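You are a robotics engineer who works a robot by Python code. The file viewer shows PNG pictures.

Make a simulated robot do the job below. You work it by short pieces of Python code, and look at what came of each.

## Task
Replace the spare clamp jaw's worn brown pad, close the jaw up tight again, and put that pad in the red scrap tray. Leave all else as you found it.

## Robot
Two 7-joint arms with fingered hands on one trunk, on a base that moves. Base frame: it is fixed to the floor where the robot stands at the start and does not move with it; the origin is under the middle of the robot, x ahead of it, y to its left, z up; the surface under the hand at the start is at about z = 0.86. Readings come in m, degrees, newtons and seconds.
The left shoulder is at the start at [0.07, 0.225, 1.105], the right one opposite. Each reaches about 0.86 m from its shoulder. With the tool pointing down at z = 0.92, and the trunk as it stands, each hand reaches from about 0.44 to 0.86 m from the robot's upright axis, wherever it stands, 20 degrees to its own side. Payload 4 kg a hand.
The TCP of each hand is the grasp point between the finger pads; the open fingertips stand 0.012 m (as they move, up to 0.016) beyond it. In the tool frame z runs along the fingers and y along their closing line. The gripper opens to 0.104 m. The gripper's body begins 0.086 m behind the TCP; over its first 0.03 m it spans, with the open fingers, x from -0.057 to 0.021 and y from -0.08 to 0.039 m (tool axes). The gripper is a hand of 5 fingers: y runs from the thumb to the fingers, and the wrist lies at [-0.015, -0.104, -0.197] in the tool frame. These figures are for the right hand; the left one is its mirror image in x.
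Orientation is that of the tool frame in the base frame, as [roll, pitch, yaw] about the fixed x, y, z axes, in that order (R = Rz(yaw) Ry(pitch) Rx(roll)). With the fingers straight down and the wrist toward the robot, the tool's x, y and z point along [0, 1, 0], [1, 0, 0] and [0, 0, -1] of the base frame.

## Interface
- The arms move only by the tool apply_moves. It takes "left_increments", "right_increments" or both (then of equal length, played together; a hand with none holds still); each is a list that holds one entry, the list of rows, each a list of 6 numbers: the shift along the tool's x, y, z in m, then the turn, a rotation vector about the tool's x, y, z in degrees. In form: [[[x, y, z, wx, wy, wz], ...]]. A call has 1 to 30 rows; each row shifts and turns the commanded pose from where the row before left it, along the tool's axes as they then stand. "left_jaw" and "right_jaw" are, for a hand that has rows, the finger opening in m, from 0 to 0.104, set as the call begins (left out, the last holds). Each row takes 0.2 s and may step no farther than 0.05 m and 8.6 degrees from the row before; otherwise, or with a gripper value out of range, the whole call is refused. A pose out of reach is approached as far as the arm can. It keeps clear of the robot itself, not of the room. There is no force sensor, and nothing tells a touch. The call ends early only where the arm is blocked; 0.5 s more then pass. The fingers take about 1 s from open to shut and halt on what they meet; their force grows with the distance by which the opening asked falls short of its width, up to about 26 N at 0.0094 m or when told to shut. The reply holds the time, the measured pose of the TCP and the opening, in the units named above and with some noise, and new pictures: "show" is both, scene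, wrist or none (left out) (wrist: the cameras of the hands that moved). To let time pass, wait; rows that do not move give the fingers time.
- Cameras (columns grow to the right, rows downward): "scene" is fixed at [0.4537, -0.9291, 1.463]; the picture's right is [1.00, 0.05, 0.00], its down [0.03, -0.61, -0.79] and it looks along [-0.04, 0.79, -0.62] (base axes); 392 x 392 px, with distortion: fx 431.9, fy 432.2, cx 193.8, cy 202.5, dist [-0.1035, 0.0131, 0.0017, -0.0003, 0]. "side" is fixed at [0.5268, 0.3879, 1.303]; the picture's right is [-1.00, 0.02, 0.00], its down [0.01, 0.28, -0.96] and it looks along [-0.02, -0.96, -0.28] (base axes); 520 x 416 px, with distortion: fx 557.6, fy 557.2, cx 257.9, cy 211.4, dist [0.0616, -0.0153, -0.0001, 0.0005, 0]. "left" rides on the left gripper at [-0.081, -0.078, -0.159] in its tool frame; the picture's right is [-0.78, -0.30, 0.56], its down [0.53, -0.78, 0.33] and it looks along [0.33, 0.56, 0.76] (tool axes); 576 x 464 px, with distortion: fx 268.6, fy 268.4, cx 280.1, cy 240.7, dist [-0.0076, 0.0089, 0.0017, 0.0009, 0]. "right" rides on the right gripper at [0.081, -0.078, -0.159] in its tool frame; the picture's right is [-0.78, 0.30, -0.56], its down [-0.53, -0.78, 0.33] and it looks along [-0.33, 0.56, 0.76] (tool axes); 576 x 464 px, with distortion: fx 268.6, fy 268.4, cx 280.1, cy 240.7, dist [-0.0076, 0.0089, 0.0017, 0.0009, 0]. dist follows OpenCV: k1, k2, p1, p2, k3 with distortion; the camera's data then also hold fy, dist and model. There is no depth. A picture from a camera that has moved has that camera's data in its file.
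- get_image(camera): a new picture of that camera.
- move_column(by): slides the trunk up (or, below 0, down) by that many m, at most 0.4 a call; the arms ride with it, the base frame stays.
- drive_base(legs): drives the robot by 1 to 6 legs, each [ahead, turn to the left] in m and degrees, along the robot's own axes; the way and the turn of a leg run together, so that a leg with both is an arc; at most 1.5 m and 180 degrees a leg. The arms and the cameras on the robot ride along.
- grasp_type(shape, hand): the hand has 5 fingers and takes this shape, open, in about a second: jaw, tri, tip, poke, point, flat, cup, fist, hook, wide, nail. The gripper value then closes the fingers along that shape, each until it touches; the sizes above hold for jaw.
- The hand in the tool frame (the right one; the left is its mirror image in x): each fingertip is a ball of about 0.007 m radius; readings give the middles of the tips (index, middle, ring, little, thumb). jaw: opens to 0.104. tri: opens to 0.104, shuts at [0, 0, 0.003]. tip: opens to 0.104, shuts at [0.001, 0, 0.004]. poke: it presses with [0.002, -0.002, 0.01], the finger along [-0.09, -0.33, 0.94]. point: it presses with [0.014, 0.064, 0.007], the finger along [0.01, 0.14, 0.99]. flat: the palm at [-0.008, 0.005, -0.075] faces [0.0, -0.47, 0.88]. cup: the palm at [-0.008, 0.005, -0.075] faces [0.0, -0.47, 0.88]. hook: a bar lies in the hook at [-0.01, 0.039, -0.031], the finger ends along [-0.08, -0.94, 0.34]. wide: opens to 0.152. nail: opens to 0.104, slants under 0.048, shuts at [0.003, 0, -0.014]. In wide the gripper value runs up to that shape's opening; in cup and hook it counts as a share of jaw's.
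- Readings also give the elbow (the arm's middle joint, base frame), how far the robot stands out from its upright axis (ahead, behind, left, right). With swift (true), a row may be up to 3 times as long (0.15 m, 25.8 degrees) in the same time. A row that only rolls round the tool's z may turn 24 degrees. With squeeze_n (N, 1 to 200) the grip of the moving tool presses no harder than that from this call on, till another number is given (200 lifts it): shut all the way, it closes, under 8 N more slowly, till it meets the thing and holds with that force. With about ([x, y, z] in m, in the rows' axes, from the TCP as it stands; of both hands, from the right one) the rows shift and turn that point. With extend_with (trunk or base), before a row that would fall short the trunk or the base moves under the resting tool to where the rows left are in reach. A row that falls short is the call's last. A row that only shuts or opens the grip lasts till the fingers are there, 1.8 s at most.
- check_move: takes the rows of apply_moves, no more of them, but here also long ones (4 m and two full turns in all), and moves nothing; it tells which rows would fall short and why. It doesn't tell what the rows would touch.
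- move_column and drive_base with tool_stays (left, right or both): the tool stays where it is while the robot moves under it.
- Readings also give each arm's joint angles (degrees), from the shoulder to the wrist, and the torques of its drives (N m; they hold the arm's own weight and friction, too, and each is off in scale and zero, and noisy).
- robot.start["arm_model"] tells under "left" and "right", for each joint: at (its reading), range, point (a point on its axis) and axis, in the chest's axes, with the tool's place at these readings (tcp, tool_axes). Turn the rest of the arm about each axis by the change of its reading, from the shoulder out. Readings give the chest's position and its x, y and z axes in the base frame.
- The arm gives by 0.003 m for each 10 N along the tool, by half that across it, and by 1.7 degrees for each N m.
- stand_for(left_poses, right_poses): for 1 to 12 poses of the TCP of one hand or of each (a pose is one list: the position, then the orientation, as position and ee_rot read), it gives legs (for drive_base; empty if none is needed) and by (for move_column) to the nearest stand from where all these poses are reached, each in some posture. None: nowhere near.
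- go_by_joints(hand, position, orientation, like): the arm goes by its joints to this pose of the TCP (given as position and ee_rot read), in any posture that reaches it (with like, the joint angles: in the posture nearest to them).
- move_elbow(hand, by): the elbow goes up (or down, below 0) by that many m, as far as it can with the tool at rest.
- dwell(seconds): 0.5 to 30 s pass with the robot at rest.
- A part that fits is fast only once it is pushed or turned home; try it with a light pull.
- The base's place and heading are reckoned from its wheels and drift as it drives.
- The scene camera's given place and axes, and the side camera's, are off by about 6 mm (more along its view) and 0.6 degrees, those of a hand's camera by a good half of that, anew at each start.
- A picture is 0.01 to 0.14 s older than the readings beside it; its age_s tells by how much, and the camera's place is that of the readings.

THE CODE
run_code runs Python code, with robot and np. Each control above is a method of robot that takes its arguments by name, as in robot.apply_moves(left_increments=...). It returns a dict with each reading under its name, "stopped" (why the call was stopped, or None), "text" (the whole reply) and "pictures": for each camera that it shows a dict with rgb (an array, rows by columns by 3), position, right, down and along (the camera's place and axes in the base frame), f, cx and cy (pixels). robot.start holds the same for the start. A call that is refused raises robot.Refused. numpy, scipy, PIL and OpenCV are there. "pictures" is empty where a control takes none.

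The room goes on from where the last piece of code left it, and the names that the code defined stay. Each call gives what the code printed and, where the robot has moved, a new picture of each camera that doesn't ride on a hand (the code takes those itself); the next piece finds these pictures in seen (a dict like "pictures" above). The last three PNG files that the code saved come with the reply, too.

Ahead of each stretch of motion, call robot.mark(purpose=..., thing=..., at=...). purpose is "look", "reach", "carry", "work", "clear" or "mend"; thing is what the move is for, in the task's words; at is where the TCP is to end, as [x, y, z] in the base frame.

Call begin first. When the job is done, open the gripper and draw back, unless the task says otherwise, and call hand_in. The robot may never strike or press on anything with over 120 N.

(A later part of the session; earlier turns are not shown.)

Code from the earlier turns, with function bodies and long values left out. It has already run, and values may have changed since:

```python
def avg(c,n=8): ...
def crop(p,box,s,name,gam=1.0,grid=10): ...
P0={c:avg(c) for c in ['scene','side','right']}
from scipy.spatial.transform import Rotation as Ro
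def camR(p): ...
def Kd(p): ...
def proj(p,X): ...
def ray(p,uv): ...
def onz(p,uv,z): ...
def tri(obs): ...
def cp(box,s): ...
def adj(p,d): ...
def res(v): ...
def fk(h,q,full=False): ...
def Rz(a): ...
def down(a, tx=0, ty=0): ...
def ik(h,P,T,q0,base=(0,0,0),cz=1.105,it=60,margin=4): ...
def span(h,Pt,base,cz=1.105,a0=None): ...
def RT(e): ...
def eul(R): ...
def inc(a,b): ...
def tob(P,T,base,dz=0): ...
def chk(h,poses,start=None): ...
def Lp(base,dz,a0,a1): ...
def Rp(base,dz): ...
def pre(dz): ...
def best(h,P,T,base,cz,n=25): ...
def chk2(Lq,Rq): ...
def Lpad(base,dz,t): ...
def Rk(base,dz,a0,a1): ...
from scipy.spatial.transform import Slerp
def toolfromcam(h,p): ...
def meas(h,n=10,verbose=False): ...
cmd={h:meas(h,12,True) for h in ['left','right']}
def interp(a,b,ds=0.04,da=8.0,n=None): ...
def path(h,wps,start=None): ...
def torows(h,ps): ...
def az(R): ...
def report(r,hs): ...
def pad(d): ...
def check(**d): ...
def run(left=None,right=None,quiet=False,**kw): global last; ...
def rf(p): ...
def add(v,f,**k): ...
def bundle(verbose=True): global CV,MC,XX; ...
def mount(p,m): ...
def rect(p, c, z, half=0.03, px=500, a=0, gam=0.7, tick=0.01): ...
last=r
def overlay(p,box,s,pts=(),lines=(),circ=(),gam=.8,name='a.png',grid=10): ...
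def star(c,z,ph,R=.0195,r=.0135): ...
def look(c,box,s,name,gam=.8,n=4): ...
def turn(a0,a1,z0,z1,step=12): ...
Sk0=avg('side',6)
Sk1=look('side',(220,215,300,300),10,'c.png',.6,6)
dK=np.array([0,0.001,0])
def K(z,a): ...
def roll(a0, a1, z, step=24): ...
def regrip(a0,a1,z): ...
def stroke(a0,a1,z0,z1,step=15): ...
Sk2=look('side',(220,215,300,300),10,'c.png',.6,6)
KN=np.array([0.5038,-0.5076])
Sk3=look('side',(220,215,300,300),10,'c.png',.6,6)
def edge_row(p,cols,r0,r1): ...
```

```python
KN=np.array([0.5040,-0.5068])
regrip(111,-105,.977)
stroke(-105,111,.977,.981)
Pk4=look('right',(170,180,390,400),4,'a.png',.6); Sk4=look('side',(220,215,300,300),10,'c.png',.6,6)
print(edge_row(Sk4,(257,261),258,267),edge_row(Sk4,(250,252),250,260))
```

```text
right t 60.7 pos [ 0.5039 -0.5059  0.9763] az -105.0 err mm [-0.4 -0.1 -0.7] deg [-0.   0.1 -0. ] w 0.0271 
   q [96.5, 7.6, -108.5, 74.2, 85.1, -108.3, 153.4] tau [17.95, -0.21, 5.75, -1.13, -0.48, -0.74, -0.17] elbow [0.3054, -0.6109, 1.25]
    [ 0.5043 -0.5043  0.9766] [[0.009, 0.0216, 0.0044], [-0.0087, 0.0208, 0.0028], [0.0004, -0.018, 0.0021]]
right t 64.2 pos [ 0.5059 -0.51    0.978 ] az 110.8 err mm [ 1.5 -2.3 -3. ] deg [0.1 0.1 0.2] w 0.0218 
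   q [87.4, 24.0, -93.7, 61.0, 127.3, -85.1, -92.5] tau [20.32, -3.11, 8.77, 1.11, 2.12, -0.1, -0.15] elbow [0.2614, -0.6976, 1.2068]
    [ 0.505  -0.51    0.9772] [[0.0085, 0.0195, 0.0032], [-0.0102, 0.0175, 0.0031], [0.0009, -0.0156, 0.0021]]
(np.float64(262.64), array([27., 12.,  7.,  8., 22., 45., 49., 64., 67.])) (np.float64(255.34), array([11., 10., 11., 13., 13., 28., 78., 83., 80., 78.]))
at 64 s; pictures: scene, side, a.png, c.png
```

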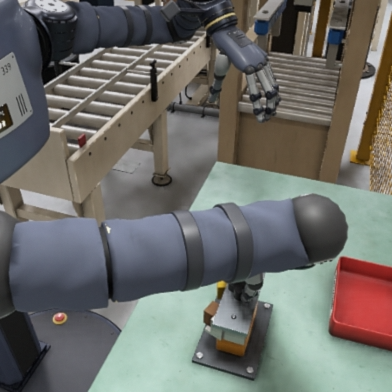

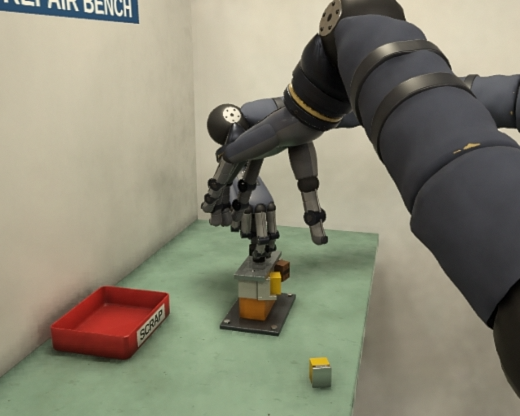

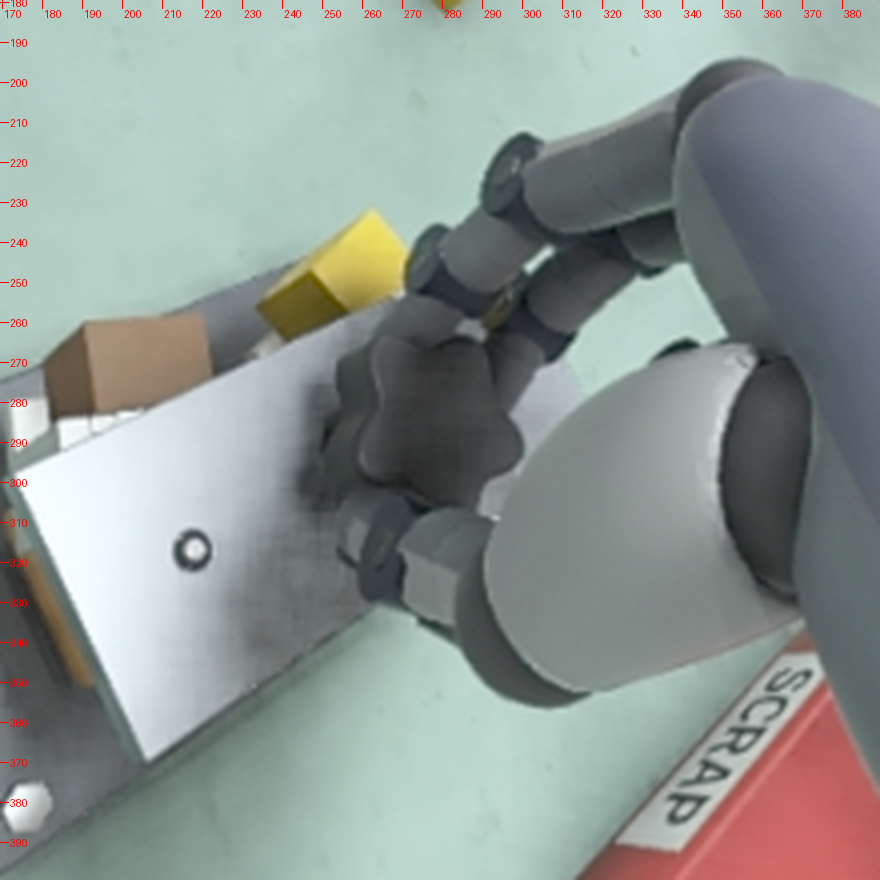

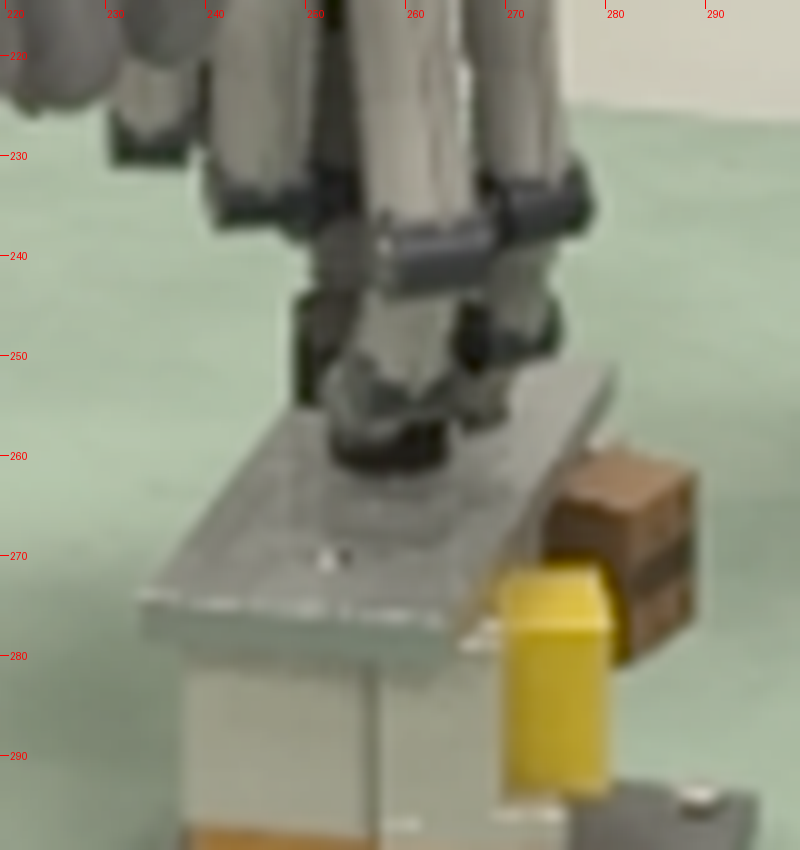

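```python
KN=np.array([0.5040,-0.5070]); dK=np.array([0.0003,0.0025,0])
regrip(111,-105,.977)
stroke(-105,111,.977,.982)
Pk5=look('right',(170,180,390,400),4,'a.png',.6); Sk5=look('side',(220,215,300,300),10,'c.png',.6,6)
print(edge_row(Sk5,(257,261),257,267),edge_row(Sk5,(250,252),249,260))
```

```text
right t 71.8 pos [ 0.5042 -0.5031  0.9756] az -104.9 err mm [-0.2  1.4 -1.4] deg [-0.1  0.1 -0.1] w 0.0274 
   q [99.3, 6.1, -113.3, 74.4, 89.2, -104.9, 154.0] tau [18.97, 1.74, 6.1, -1.0, -0.13, -1.02, -0.17] elbow [0.3066, -0.6086, 1.2643]
    [ 0.5044 -0.5008  0.9758] [[0.009, 0.0238, 0.0041], [-0.0101, 0.023, 0.0026], [0.0012, -0.0142, 0.0021]]
right t 75.3 pos [ 0.5062 -0.513   0.9776] az 111.2 err mm [ 1.  -3.8 -4.4] deg [ 0.1 -0.3 -0.2] w 0.023 
   q [87.6, 24.2, -93.4, 60.9, 127.2, -85.7, -92.9] tau [20.49, -2.9, 9.15, 1.4, 2.46, -0.34, -0.16] elbow [0.2606, -0.6976, 1.2029]
    [ 0.5054 -0.5131  0.9783] [[0.0086, 0.021, 0.0035], [-0.0098, 0.0203, 0.0028], [-0.0002, -0.0133, 0.0014]]
(np.float64(262.44), array([35., 29., 15.,  8.,  9., 27., 49., 52., 64., 67.])) (np.float64(255.16), array([11., 10., 10., 10., 10., 12., 36., 85., 83., 79., 77.]))
at 75 s; pictures: scene, side, a.png, c.png
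```

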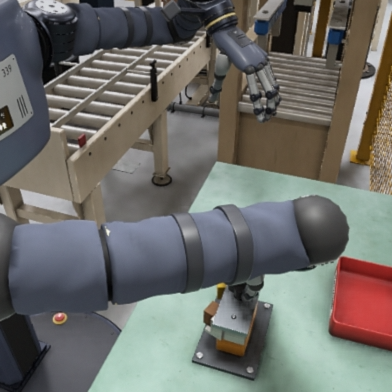

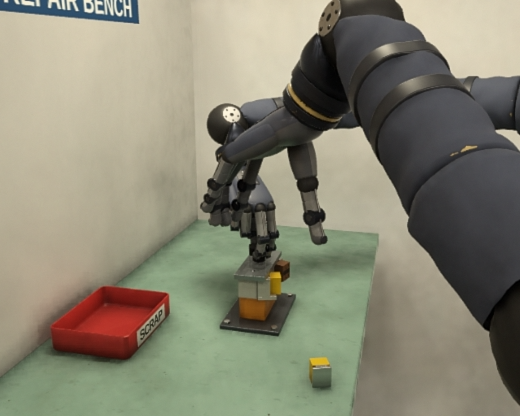

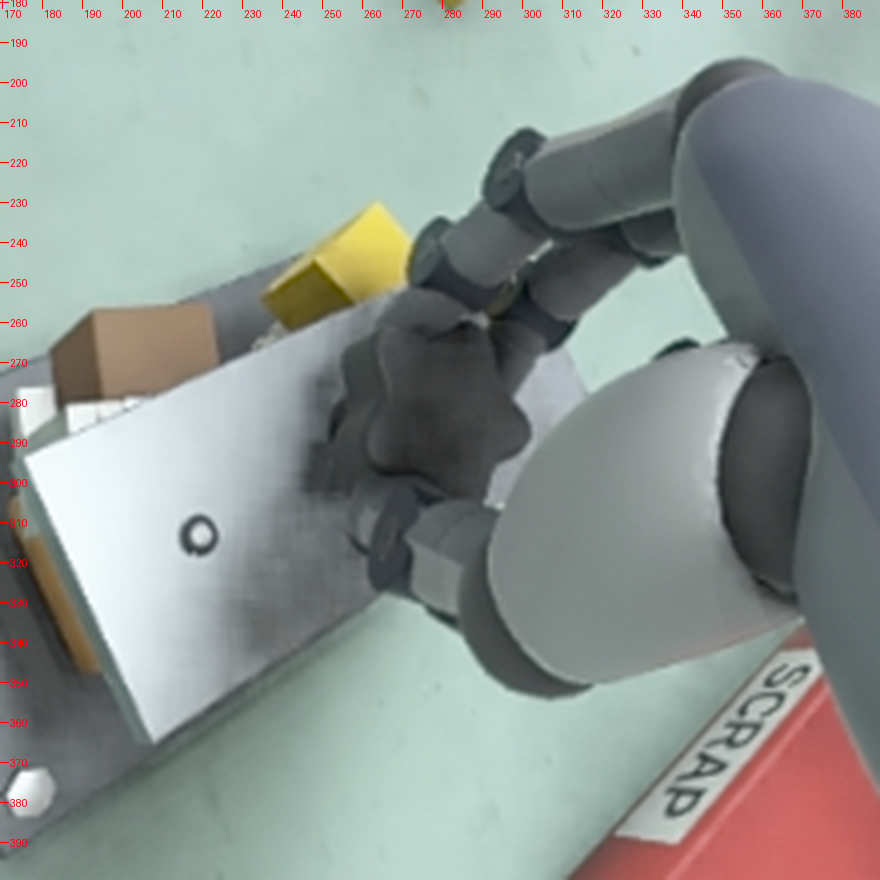

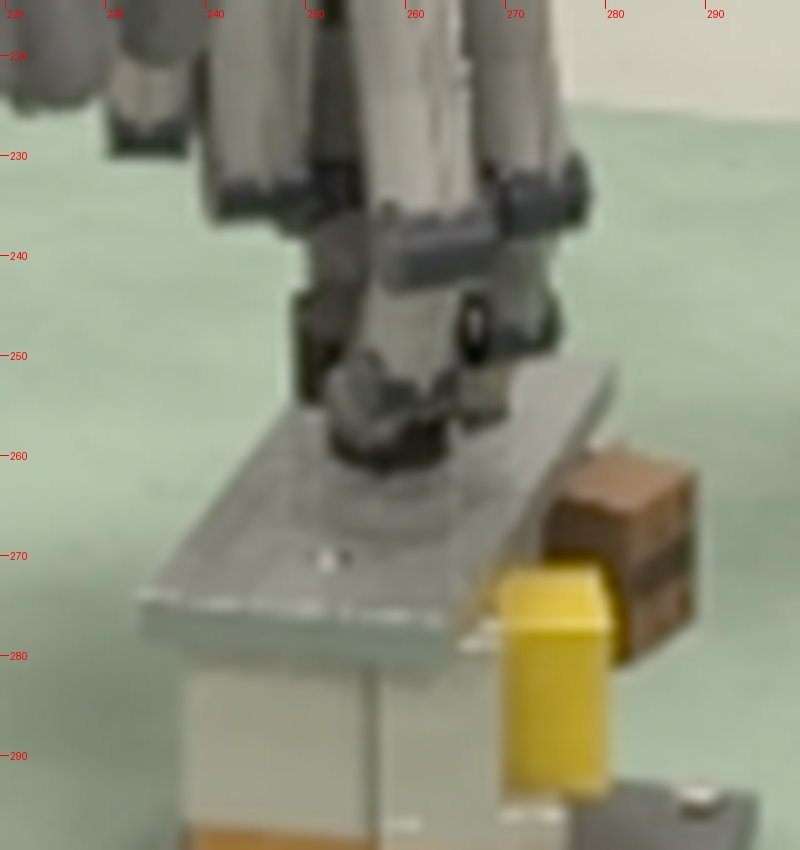

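```python
KN=np.array([0.5040,-0.5068]); dK=np.array([0.0,0.0,0])
regrip(111,-105,.9775)
stroke(-105,111,.9775,.982)
Pk6=look('right',(170,180,390,400),4,'a.png',.6); Sk6=look('side',(220,215,300,300),10,'c.png',.6,6)
print(edge_row(Sk6,(257,261),257,267),edge_row(Sk6,(250,252),249,260))
```

```text
right t 83.1 pos [ 0.5041 -0.505   0.9767] az -104.9 err mm [ 0.1  1.8 -0.8] deg [ 0.   0.1 -0.1] w 0.0281 
   q [98.6, 7.1, -111.0, 74.6, 87.7, -106.8, 153.6] tau [18.16, 0.95, 5.56, -1.5, -0.35, -1.05, -0.16] elbow [0.3024, -0.6128, 1.2573]
    [ 0.5036 -0.5038  0.9769] [[0.0087, 0.0221, 0.0038], [-0.0086, 0.0214, 0.0028], [0.0012, -0.0174, 0.0015]]
right t 86.6 pos [ 0.5047 -0.5116  0.9778] az 111.0 err mm [ 0.7 -4.8 -4.2] deg [ 0.5 -0.4  0. ] w 0.023 
   q [88.6, 24.3, -94.4, 62.0, 127.6, -84.9, -92.0] tau [19.42, -3.8, 8.28, 1.56, 2.5, -0.22, -0.13] elbow [0.2593, -0.6981, 1.2058]
    [ 0.5052 -0.5114  0.9782] [[0.0088, 0.0184, 0.0033], [-0.0102, 0.0187, 0.0027], [0.0003, -0.0162, 0.0025]]
(np.float64(262.41), array([25., 16.,  9.,  7., 13., 33., 46., 58., 68., 70.])) (np.float64(254.5), array([12., 10., 10., 10., 10., 22., 67., 89., 84., 81., 78.]))
at 87 s; pictures: scene, side, a.png, c.png
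```

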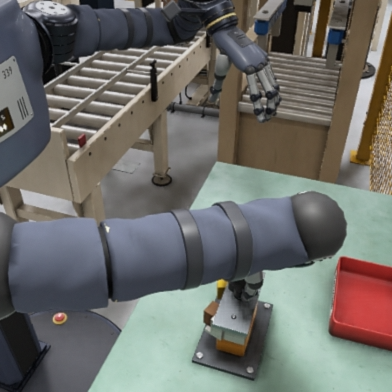

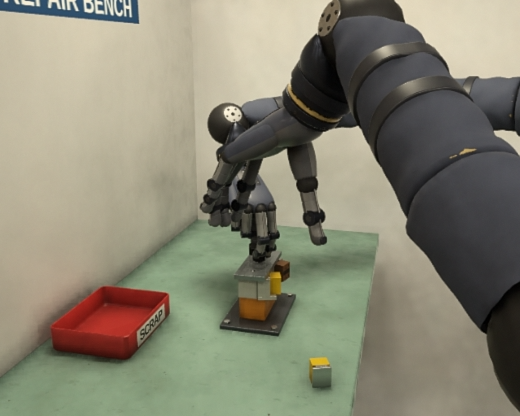

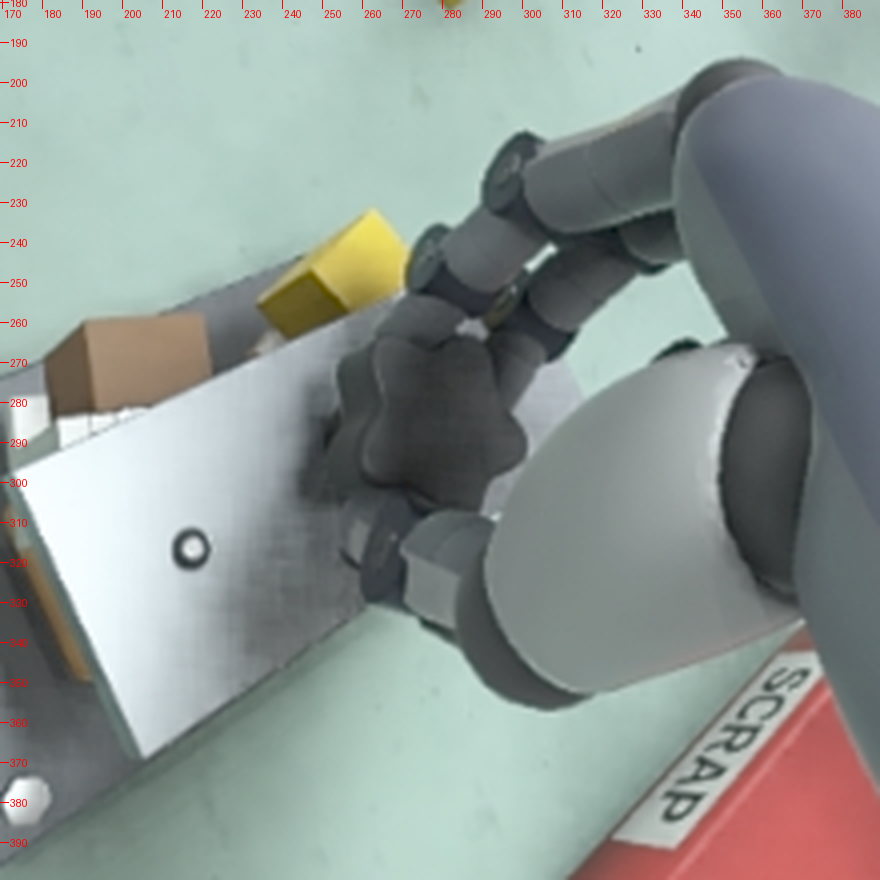

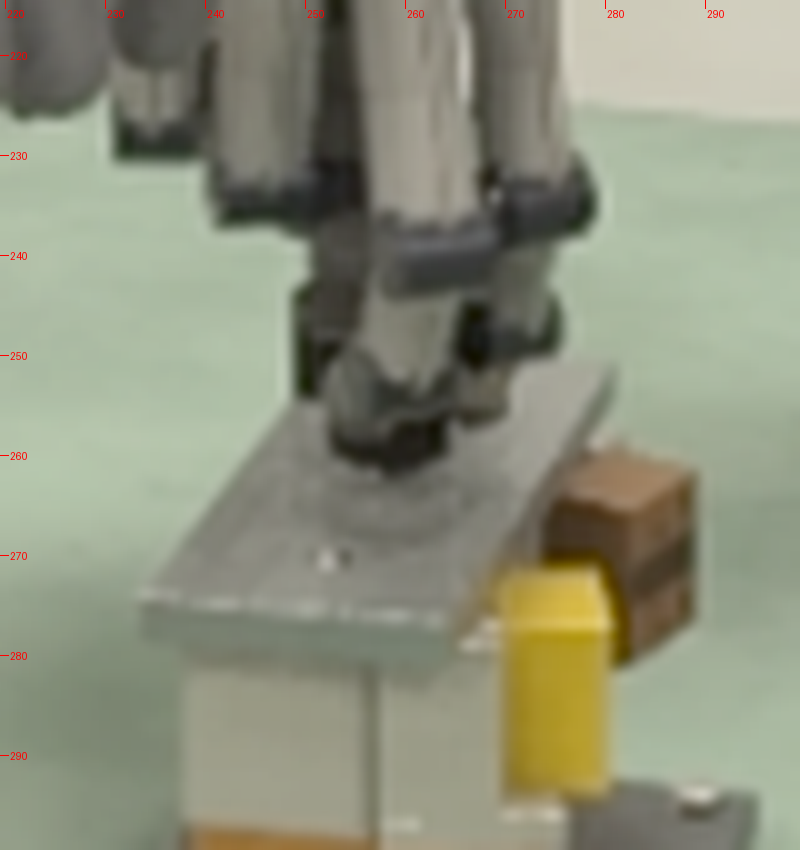

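```python
KN=np.array([0.5040,-0.5076]); dK=np.array([0.0,0.001,0])
def regrip(a0,a1,z,sq=200):
    run(right=[cmd['right']],right_jaw=0.055,quiet=True)
    run(right=[(np.array([KN[0],KN[1],z]),down(a0))]+roll(a0,a1,z,22)+[K(z,a1)],quiet=True)
    print('open err',(meas('right',1)[0]-cmd['right'][0])*1e3,(np.array(last['right_position'])-cmd['right'][0])*1e3)
    r=run(right=[cmd['right']],right_jaw=0.0,squeeze_n=sq); print('   ',meas('right',1)[0],np.array(r['right_fingertips'])[[0,1,4]].tolist())
regrip(111,-105,.979,14)
stroke(-105,111,.979,.983)
Pk7=look('right',(170,180,390,400),4,'a.png',.6); Sk7=look('side',(220,215,300,300),10,'c.png',.6,6)
print(edge_row(Sk7,(257,261),257,267),edge_row(Sk7,(250,252),248,260),last['chest position'],last['robot x, y, heading'])
```

```text
open err [ 0.1095  2.6287 -2.2981] [ 0.5412  0.3341 -0.2   ]
right t 93.6 pos [ 0.5045 -0.505   0.9778] az -104.8 err mm [ 0.2  1.6 -1.2] deg [-0.1  0.3 -0.2] w 0.0258 
   q [99.5, 6.8, -112.2, 74.6, 88.7, -105.9, 153.5] tau [18.03, 0.48, 5.74, -1.22, -0.17, -0.78, -0.19] elbow [0.305, -0.6094, 1.2603]
    [ 0.5042 -0.5039  0.9764] [[0.0097, 0.0209, 0.0053], [-0.0093, 0.023, 0.0046], [0.0015, -0.0185, 0.0035]]
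right t 97.2 pos [ 0.5042 -0.508   0.983 ] az 111.4 err mm [-0.2  0.5  0. ] deg [-0.2 -0.4 -0.4] w 0.025 
   q [87.1, 24.2, -92.1, 61.3, 126.6, -86.0, -92.3] tau [18.23, -0.32, 7.1, 0.4, 0.83, -0.04, -0.21] elbow [0.2632, -0.6989, 1.2025]
    [ 0.5039 -0.5062  0.9831] [[0.0092, 0.0183, 0.0044], [-0.0093, 0.0234, 0.0027], [-0.0002, -0.0169, 0.003]]
(np.float64(259.69), array([25., 12., 28., 54., 51., 56., 68., 81., 81., 78.])) (np.float64(252.26), array([17., 17., 16., 14., 35., 90., 96., 95., 94., 88., 86., 84.])) [-0.0141, -0.2682, 1.2201] [-0.0163, -0.2672, -15.3]
at 97 s; pictures: scene, side, a.png, c.png
```

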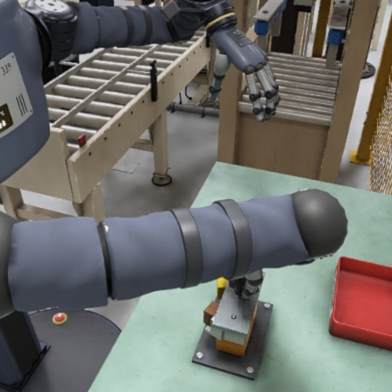

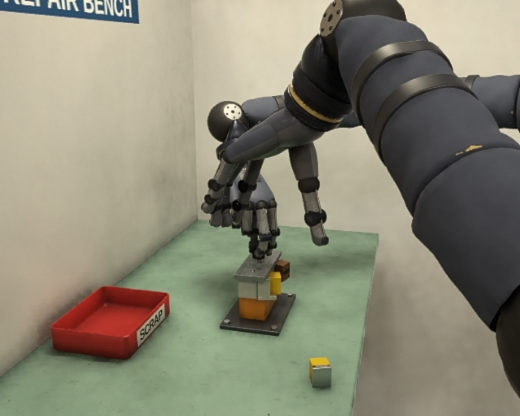

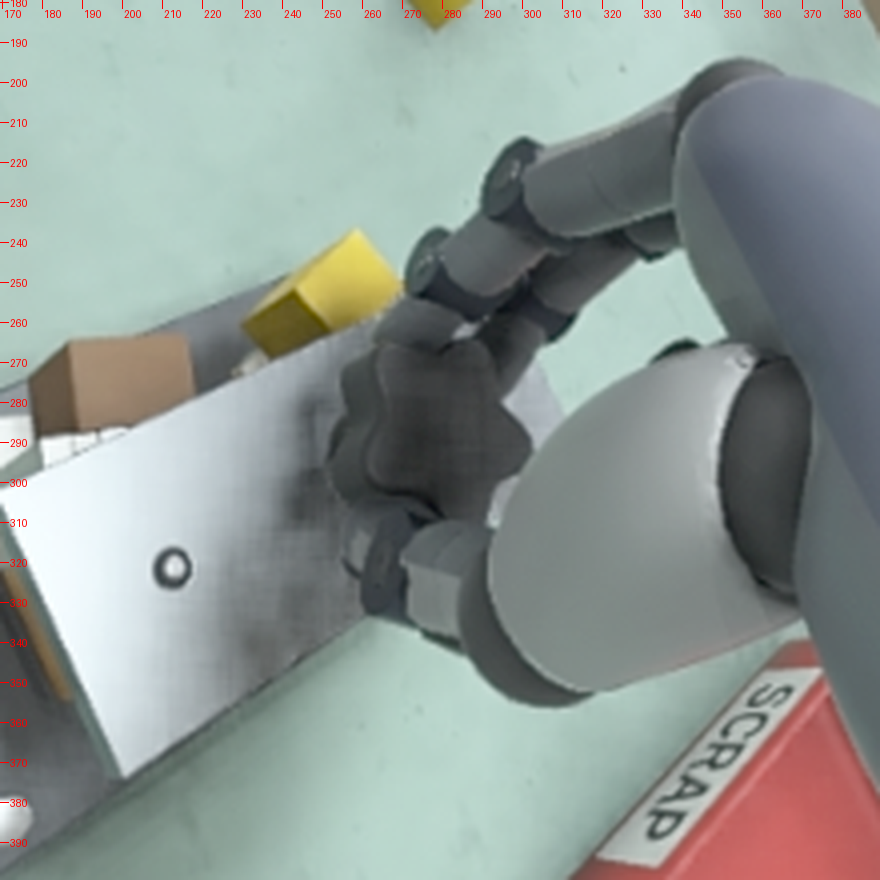

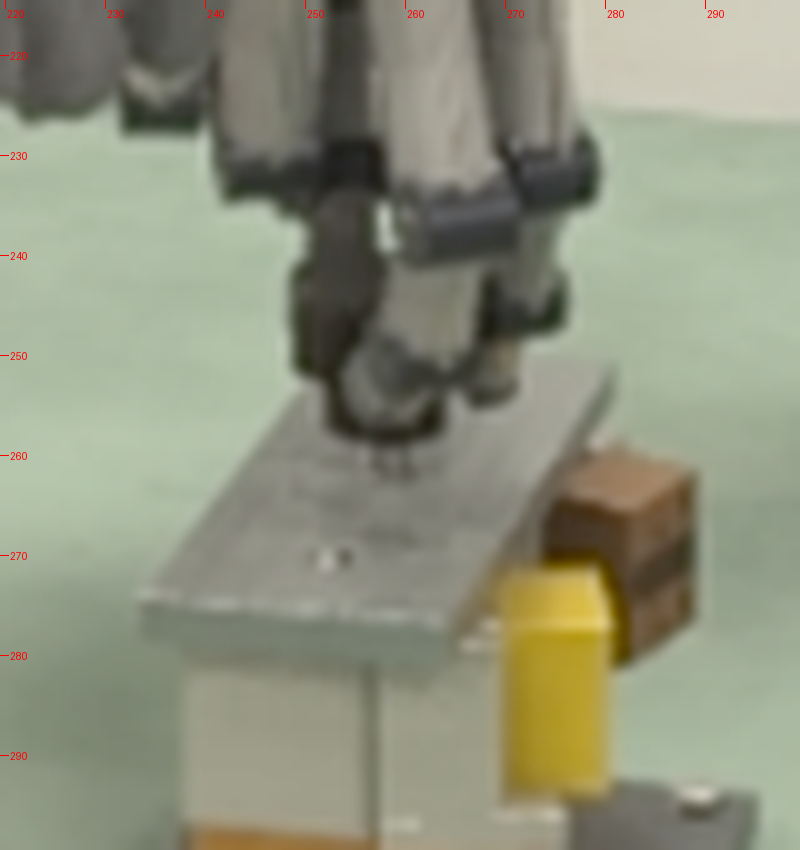

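```python
robot.mark(purpose='carry',thing='the star knob, off the jaw',at=[0.504,-0.508,1.015])
free_pose=cmd['right']
r=run(right=path('right',[K(.995,111)+(.004,),K(1.018,111)+(.008,)]))
Pk8=look('right',(170,180,390,400),4,'a.png',.6,8); Sk8=look('side',(220,195,300,300),9,'c.png',.6,8); Lk8=look('left',(370,10,530,170),6,'b.png',.7,8)
```

```text
right t 98.8 pos [ 0.5035 -0.5082  1.0183] az 111.2 err mm [-0.9  0.3  0.3] deg [-0.1 -0.4 -0.2] w 0.0251 
   q [90.5, 24.6, -92.0, 62.3, 128.4, -87.9, -90.1] tau [19.18, -0.06, 7.22, 0.24, 0.79, -0.1, -0.17] elbow [0.261, -0.6992, 1.2228]
at 99 s; pictures: scene, side, a.png, c.png, b.png
```

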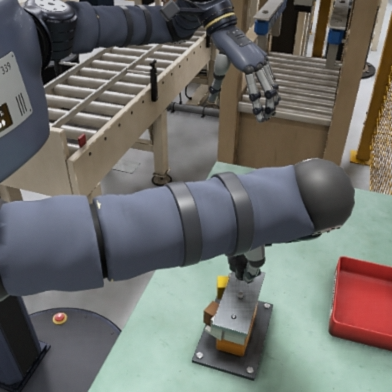

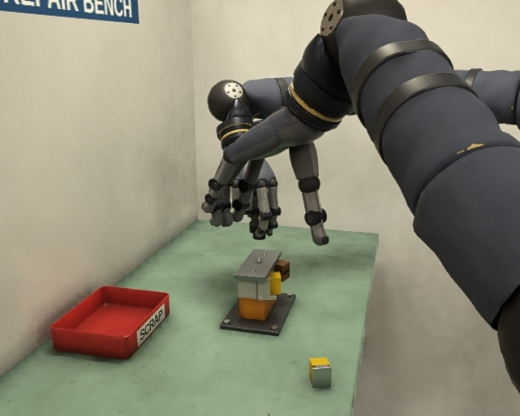

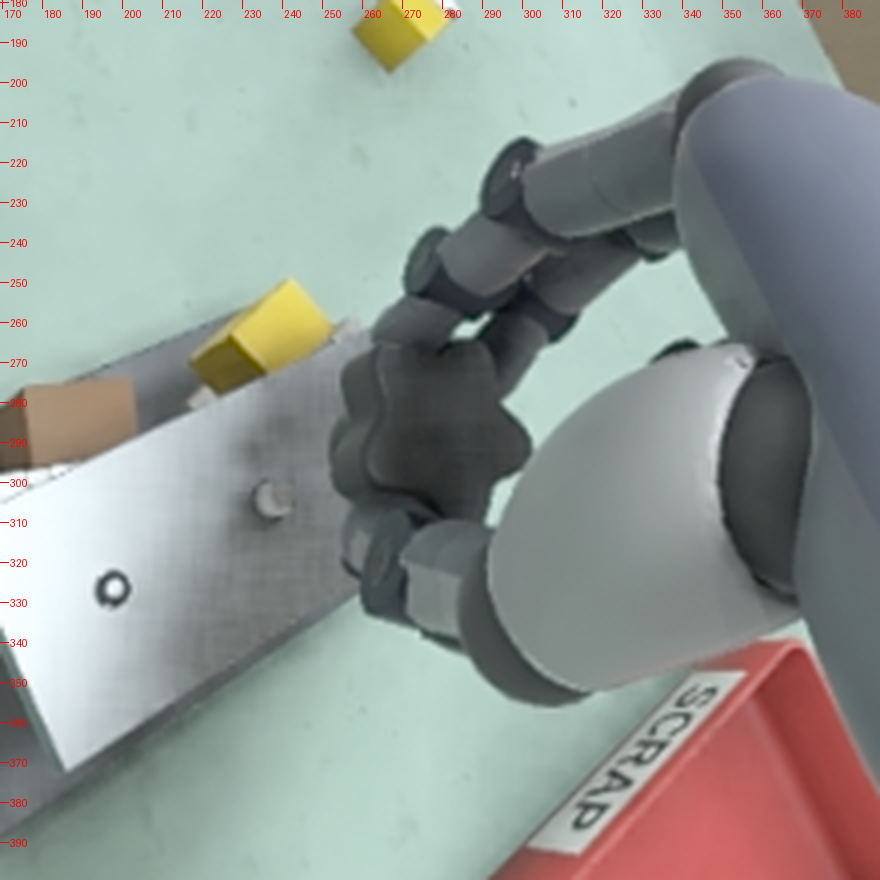

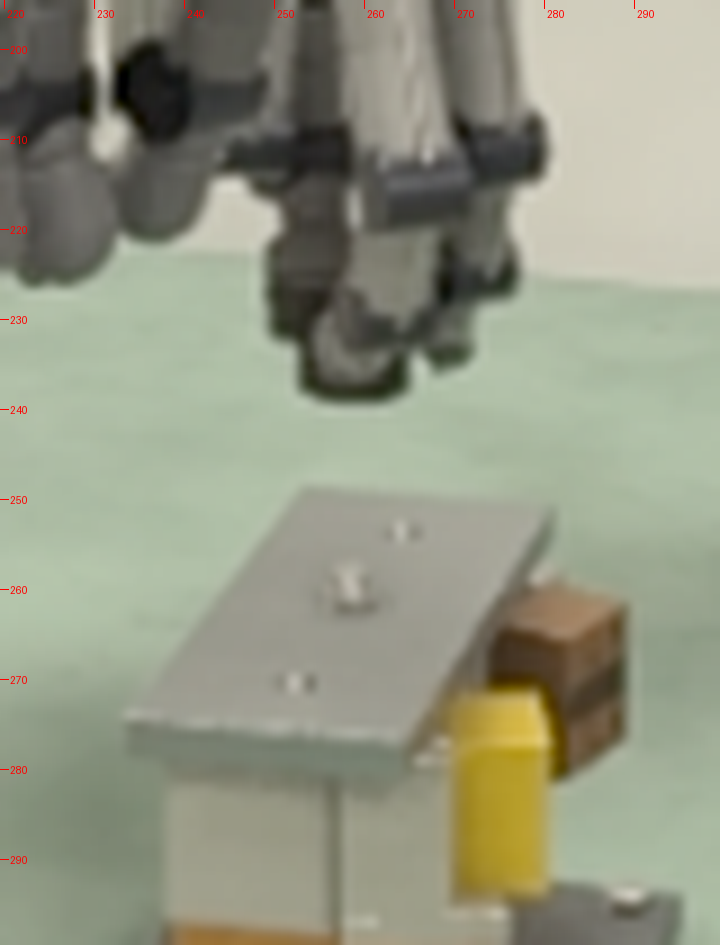

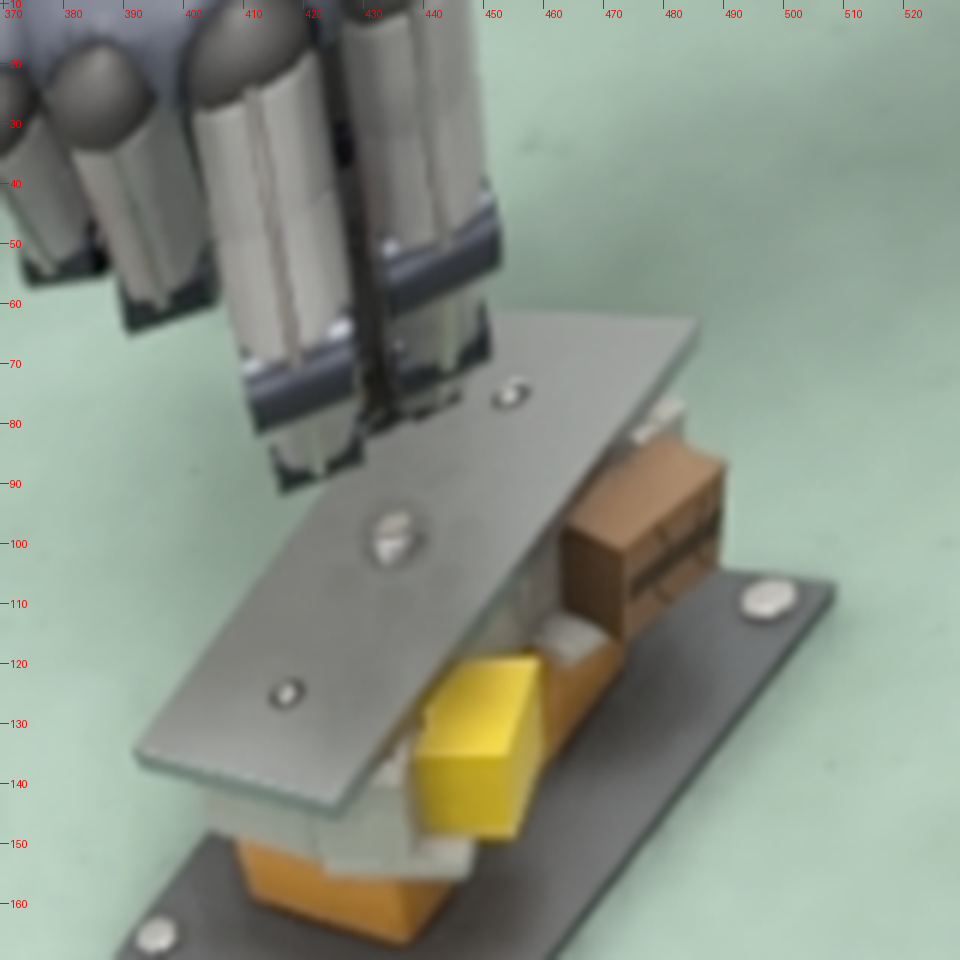

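```python
AZ=-15.7; nF=Rz(AZ)[:,0]; uF=Rz(AZ)[:,1]; O=np.array([0.5045,-0.5068,0])
def F(n,u,z): return O+n*nF+u*uF+[0,0,z]
def smooth(h,wps,ds=0.035,da=8.0,start=None):
    # flowing path: spline through waypoints, rows spaced by the step limits, easing at both ends
    from scipy.interpolate import PchipInterpolator
    a=start or cmd[h]; W=[a]+[(np.array(w[0],float),w[1]) for w in wps]
    s=[0]
    for x,y in zip(W,W[1:]): s.append(s[-1]+max(np.linalg.norm(y[0]-x[0])/ds,np.degrees(Ro.from_matrix(x[1].T@y[1]).magnitude())/da,1e-3))
    fp=PchipInterpolator(s,[w[0] for w in W]); fr=Slerp(s,Ro.from_matrix([w[1] for w in W]))
    n=int(np.ceil(s[-1]))+1
    while True:
        w=np.ones(n); w[0]=.6; w[-1]=.5; t=np.minimum(np.cumsum(w)/w.sum()*s[-1],s[-1])
        ps=[(fp(x),fr(x).as_matrix()) for x in t]; ps[-1]=W[-1]
        st=[inc(x,y) for x,y in zip([a]+ps,ps)]
        if max(np.linalg.norm(x[:3]) for x in st)<.049 and max(np.linalg.norm(x[3:]) for x in st)<8.5: return ps
        n+=1
KP=F(-0.035,-0.135,0)
ps=smooth('right',[(F(-0.02,-0.10,1.005),down(40)),(KP+[0,0,.94],down(AZ)),(KP+[0,0,.888],down(AZ))])
print(KP,len(ps))
robot.mark(purpose='carry',thing='the star knob, onto the bench',at=list(KP+[0,0,.876]))
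if check(right=ps):
    r=run(right=ps)
    pa=look('right',(170,180,390,400),4,'a.png',.6); crop(avg('scene',4),(140,290,260,392),8,'b.png')
```

```text
[ 0.4343 -0.6273  0.    ] 19
check: every row is in reach
right t 103.2 pos [ 0.4332 -0.6276  0.8868] az -15.6 err mm [-1.1 -0.3 -1.2] deg [-0.1 -0.1 -0.1] w 0.0275 
   q [89.6, 55.0, -115.1, 115.3, 37.8, -55.9, 82.9] tau [13.59, 0.84, 7.32, 0.39, -0.56, 0.1, -0.18] elbow [0.1235, -0.8075, 1.2066]
at 103 s; pictures: scene, side, a.png, b.png
```

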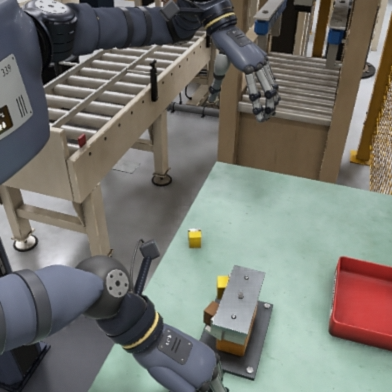

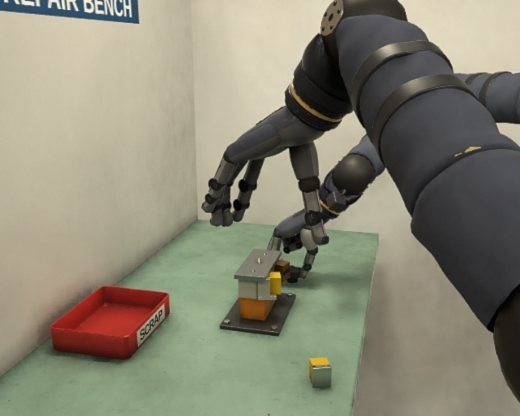

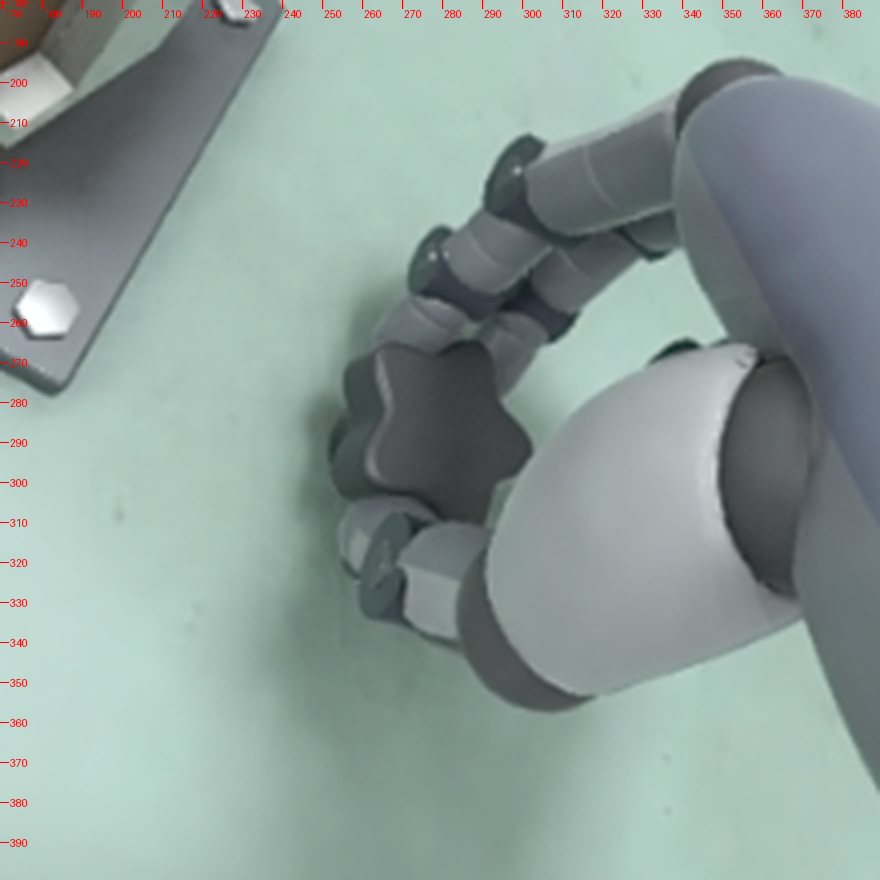

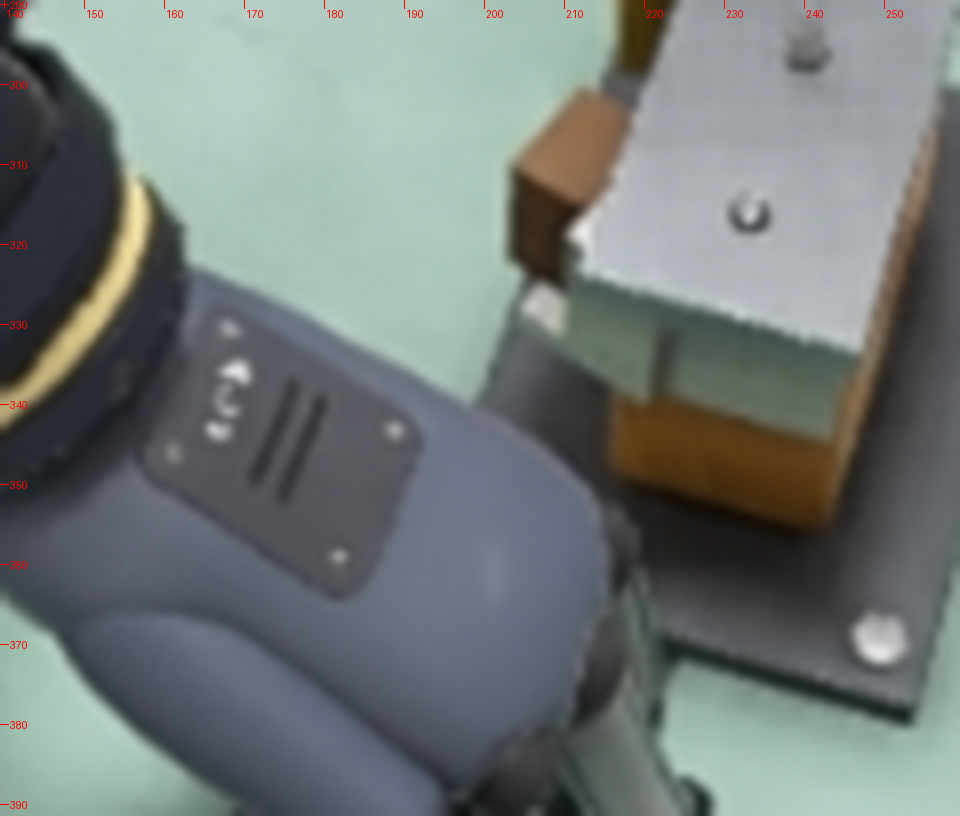

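```python
r=run(right=path('right',[(KP+[0,0,.8765],down(AZ),.004)]))
pb=look('right',(170,180,390,400),4,'a.png',.6); knob_down=cmd['right']
robot.mark(purpose='clear',thing='the star knob',at=list(KP+[0,0,.95]))
r=run(right=[cmd['right']],right_jaw=0.06,quiet=True)
pc=look('right',(170,180,390,400),4,'b.png',.6)
robot.mark(purpose='reach',thing='the jaw\'s keeper plate',at=list(F(0,0,.975)))
ps=smooth('right',[(KP+[0,0,.93],down(AZ)),(F(-.02,-.1,.99),down(AZ)),(F(0,-0.02,.99),down(AZ)),(F(0,0,.975),down(AZ))])
r=run(right=ps,right_jaw=0.075); print(r['right_fingertips'])
P4={c:avg(c,8) for c in ['right','left','scene','side']}
crop(P4['right'],(150,170,420,440),4,'c.png',.7)
```

```text
right t 104.3 pos [ 0.4353 -0.6259  0.8795] az -15.6 err mm [1.  1.4 3. ] deg [-0.5  0.  -0.1] w 0.0276 
   q [88.3, 54.5, -115.0, 114.4, 36.3, -55.3, 83.6] tau [11.4, 0.32, 5.01, 1.22, -0.21, 0.03, -0.21] elbow [0.1233, -0.8067, 1.2033]
right t 108.1 pos [ 0.5041 -0.5059  0.9731] az -15.6 err mm [-0.4  0.9 -1.9] deg [-0.1 -0.2 -0.1] w 0.0715 
   q [96.2, 32.9, -107.4, 108.0, 52.1, -68.9, 86.8] tau [16.0, 0.07, 7.57, 0.04, -0.77, 0.09, -0.12] elbow [0.2303, -0.7375, 1.2505]
[[0.0088, 0.0436, 0.0044], [-0.0094, 0.045, 0.0025], [-0.0249, -0.0065, -0.0546], [-0.0354, -0.0095, -0.0623], [0.0001, -0.0451, 0.0032]]
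at 108 s; pictures: scene, side, a.png, b.png, c.png
```

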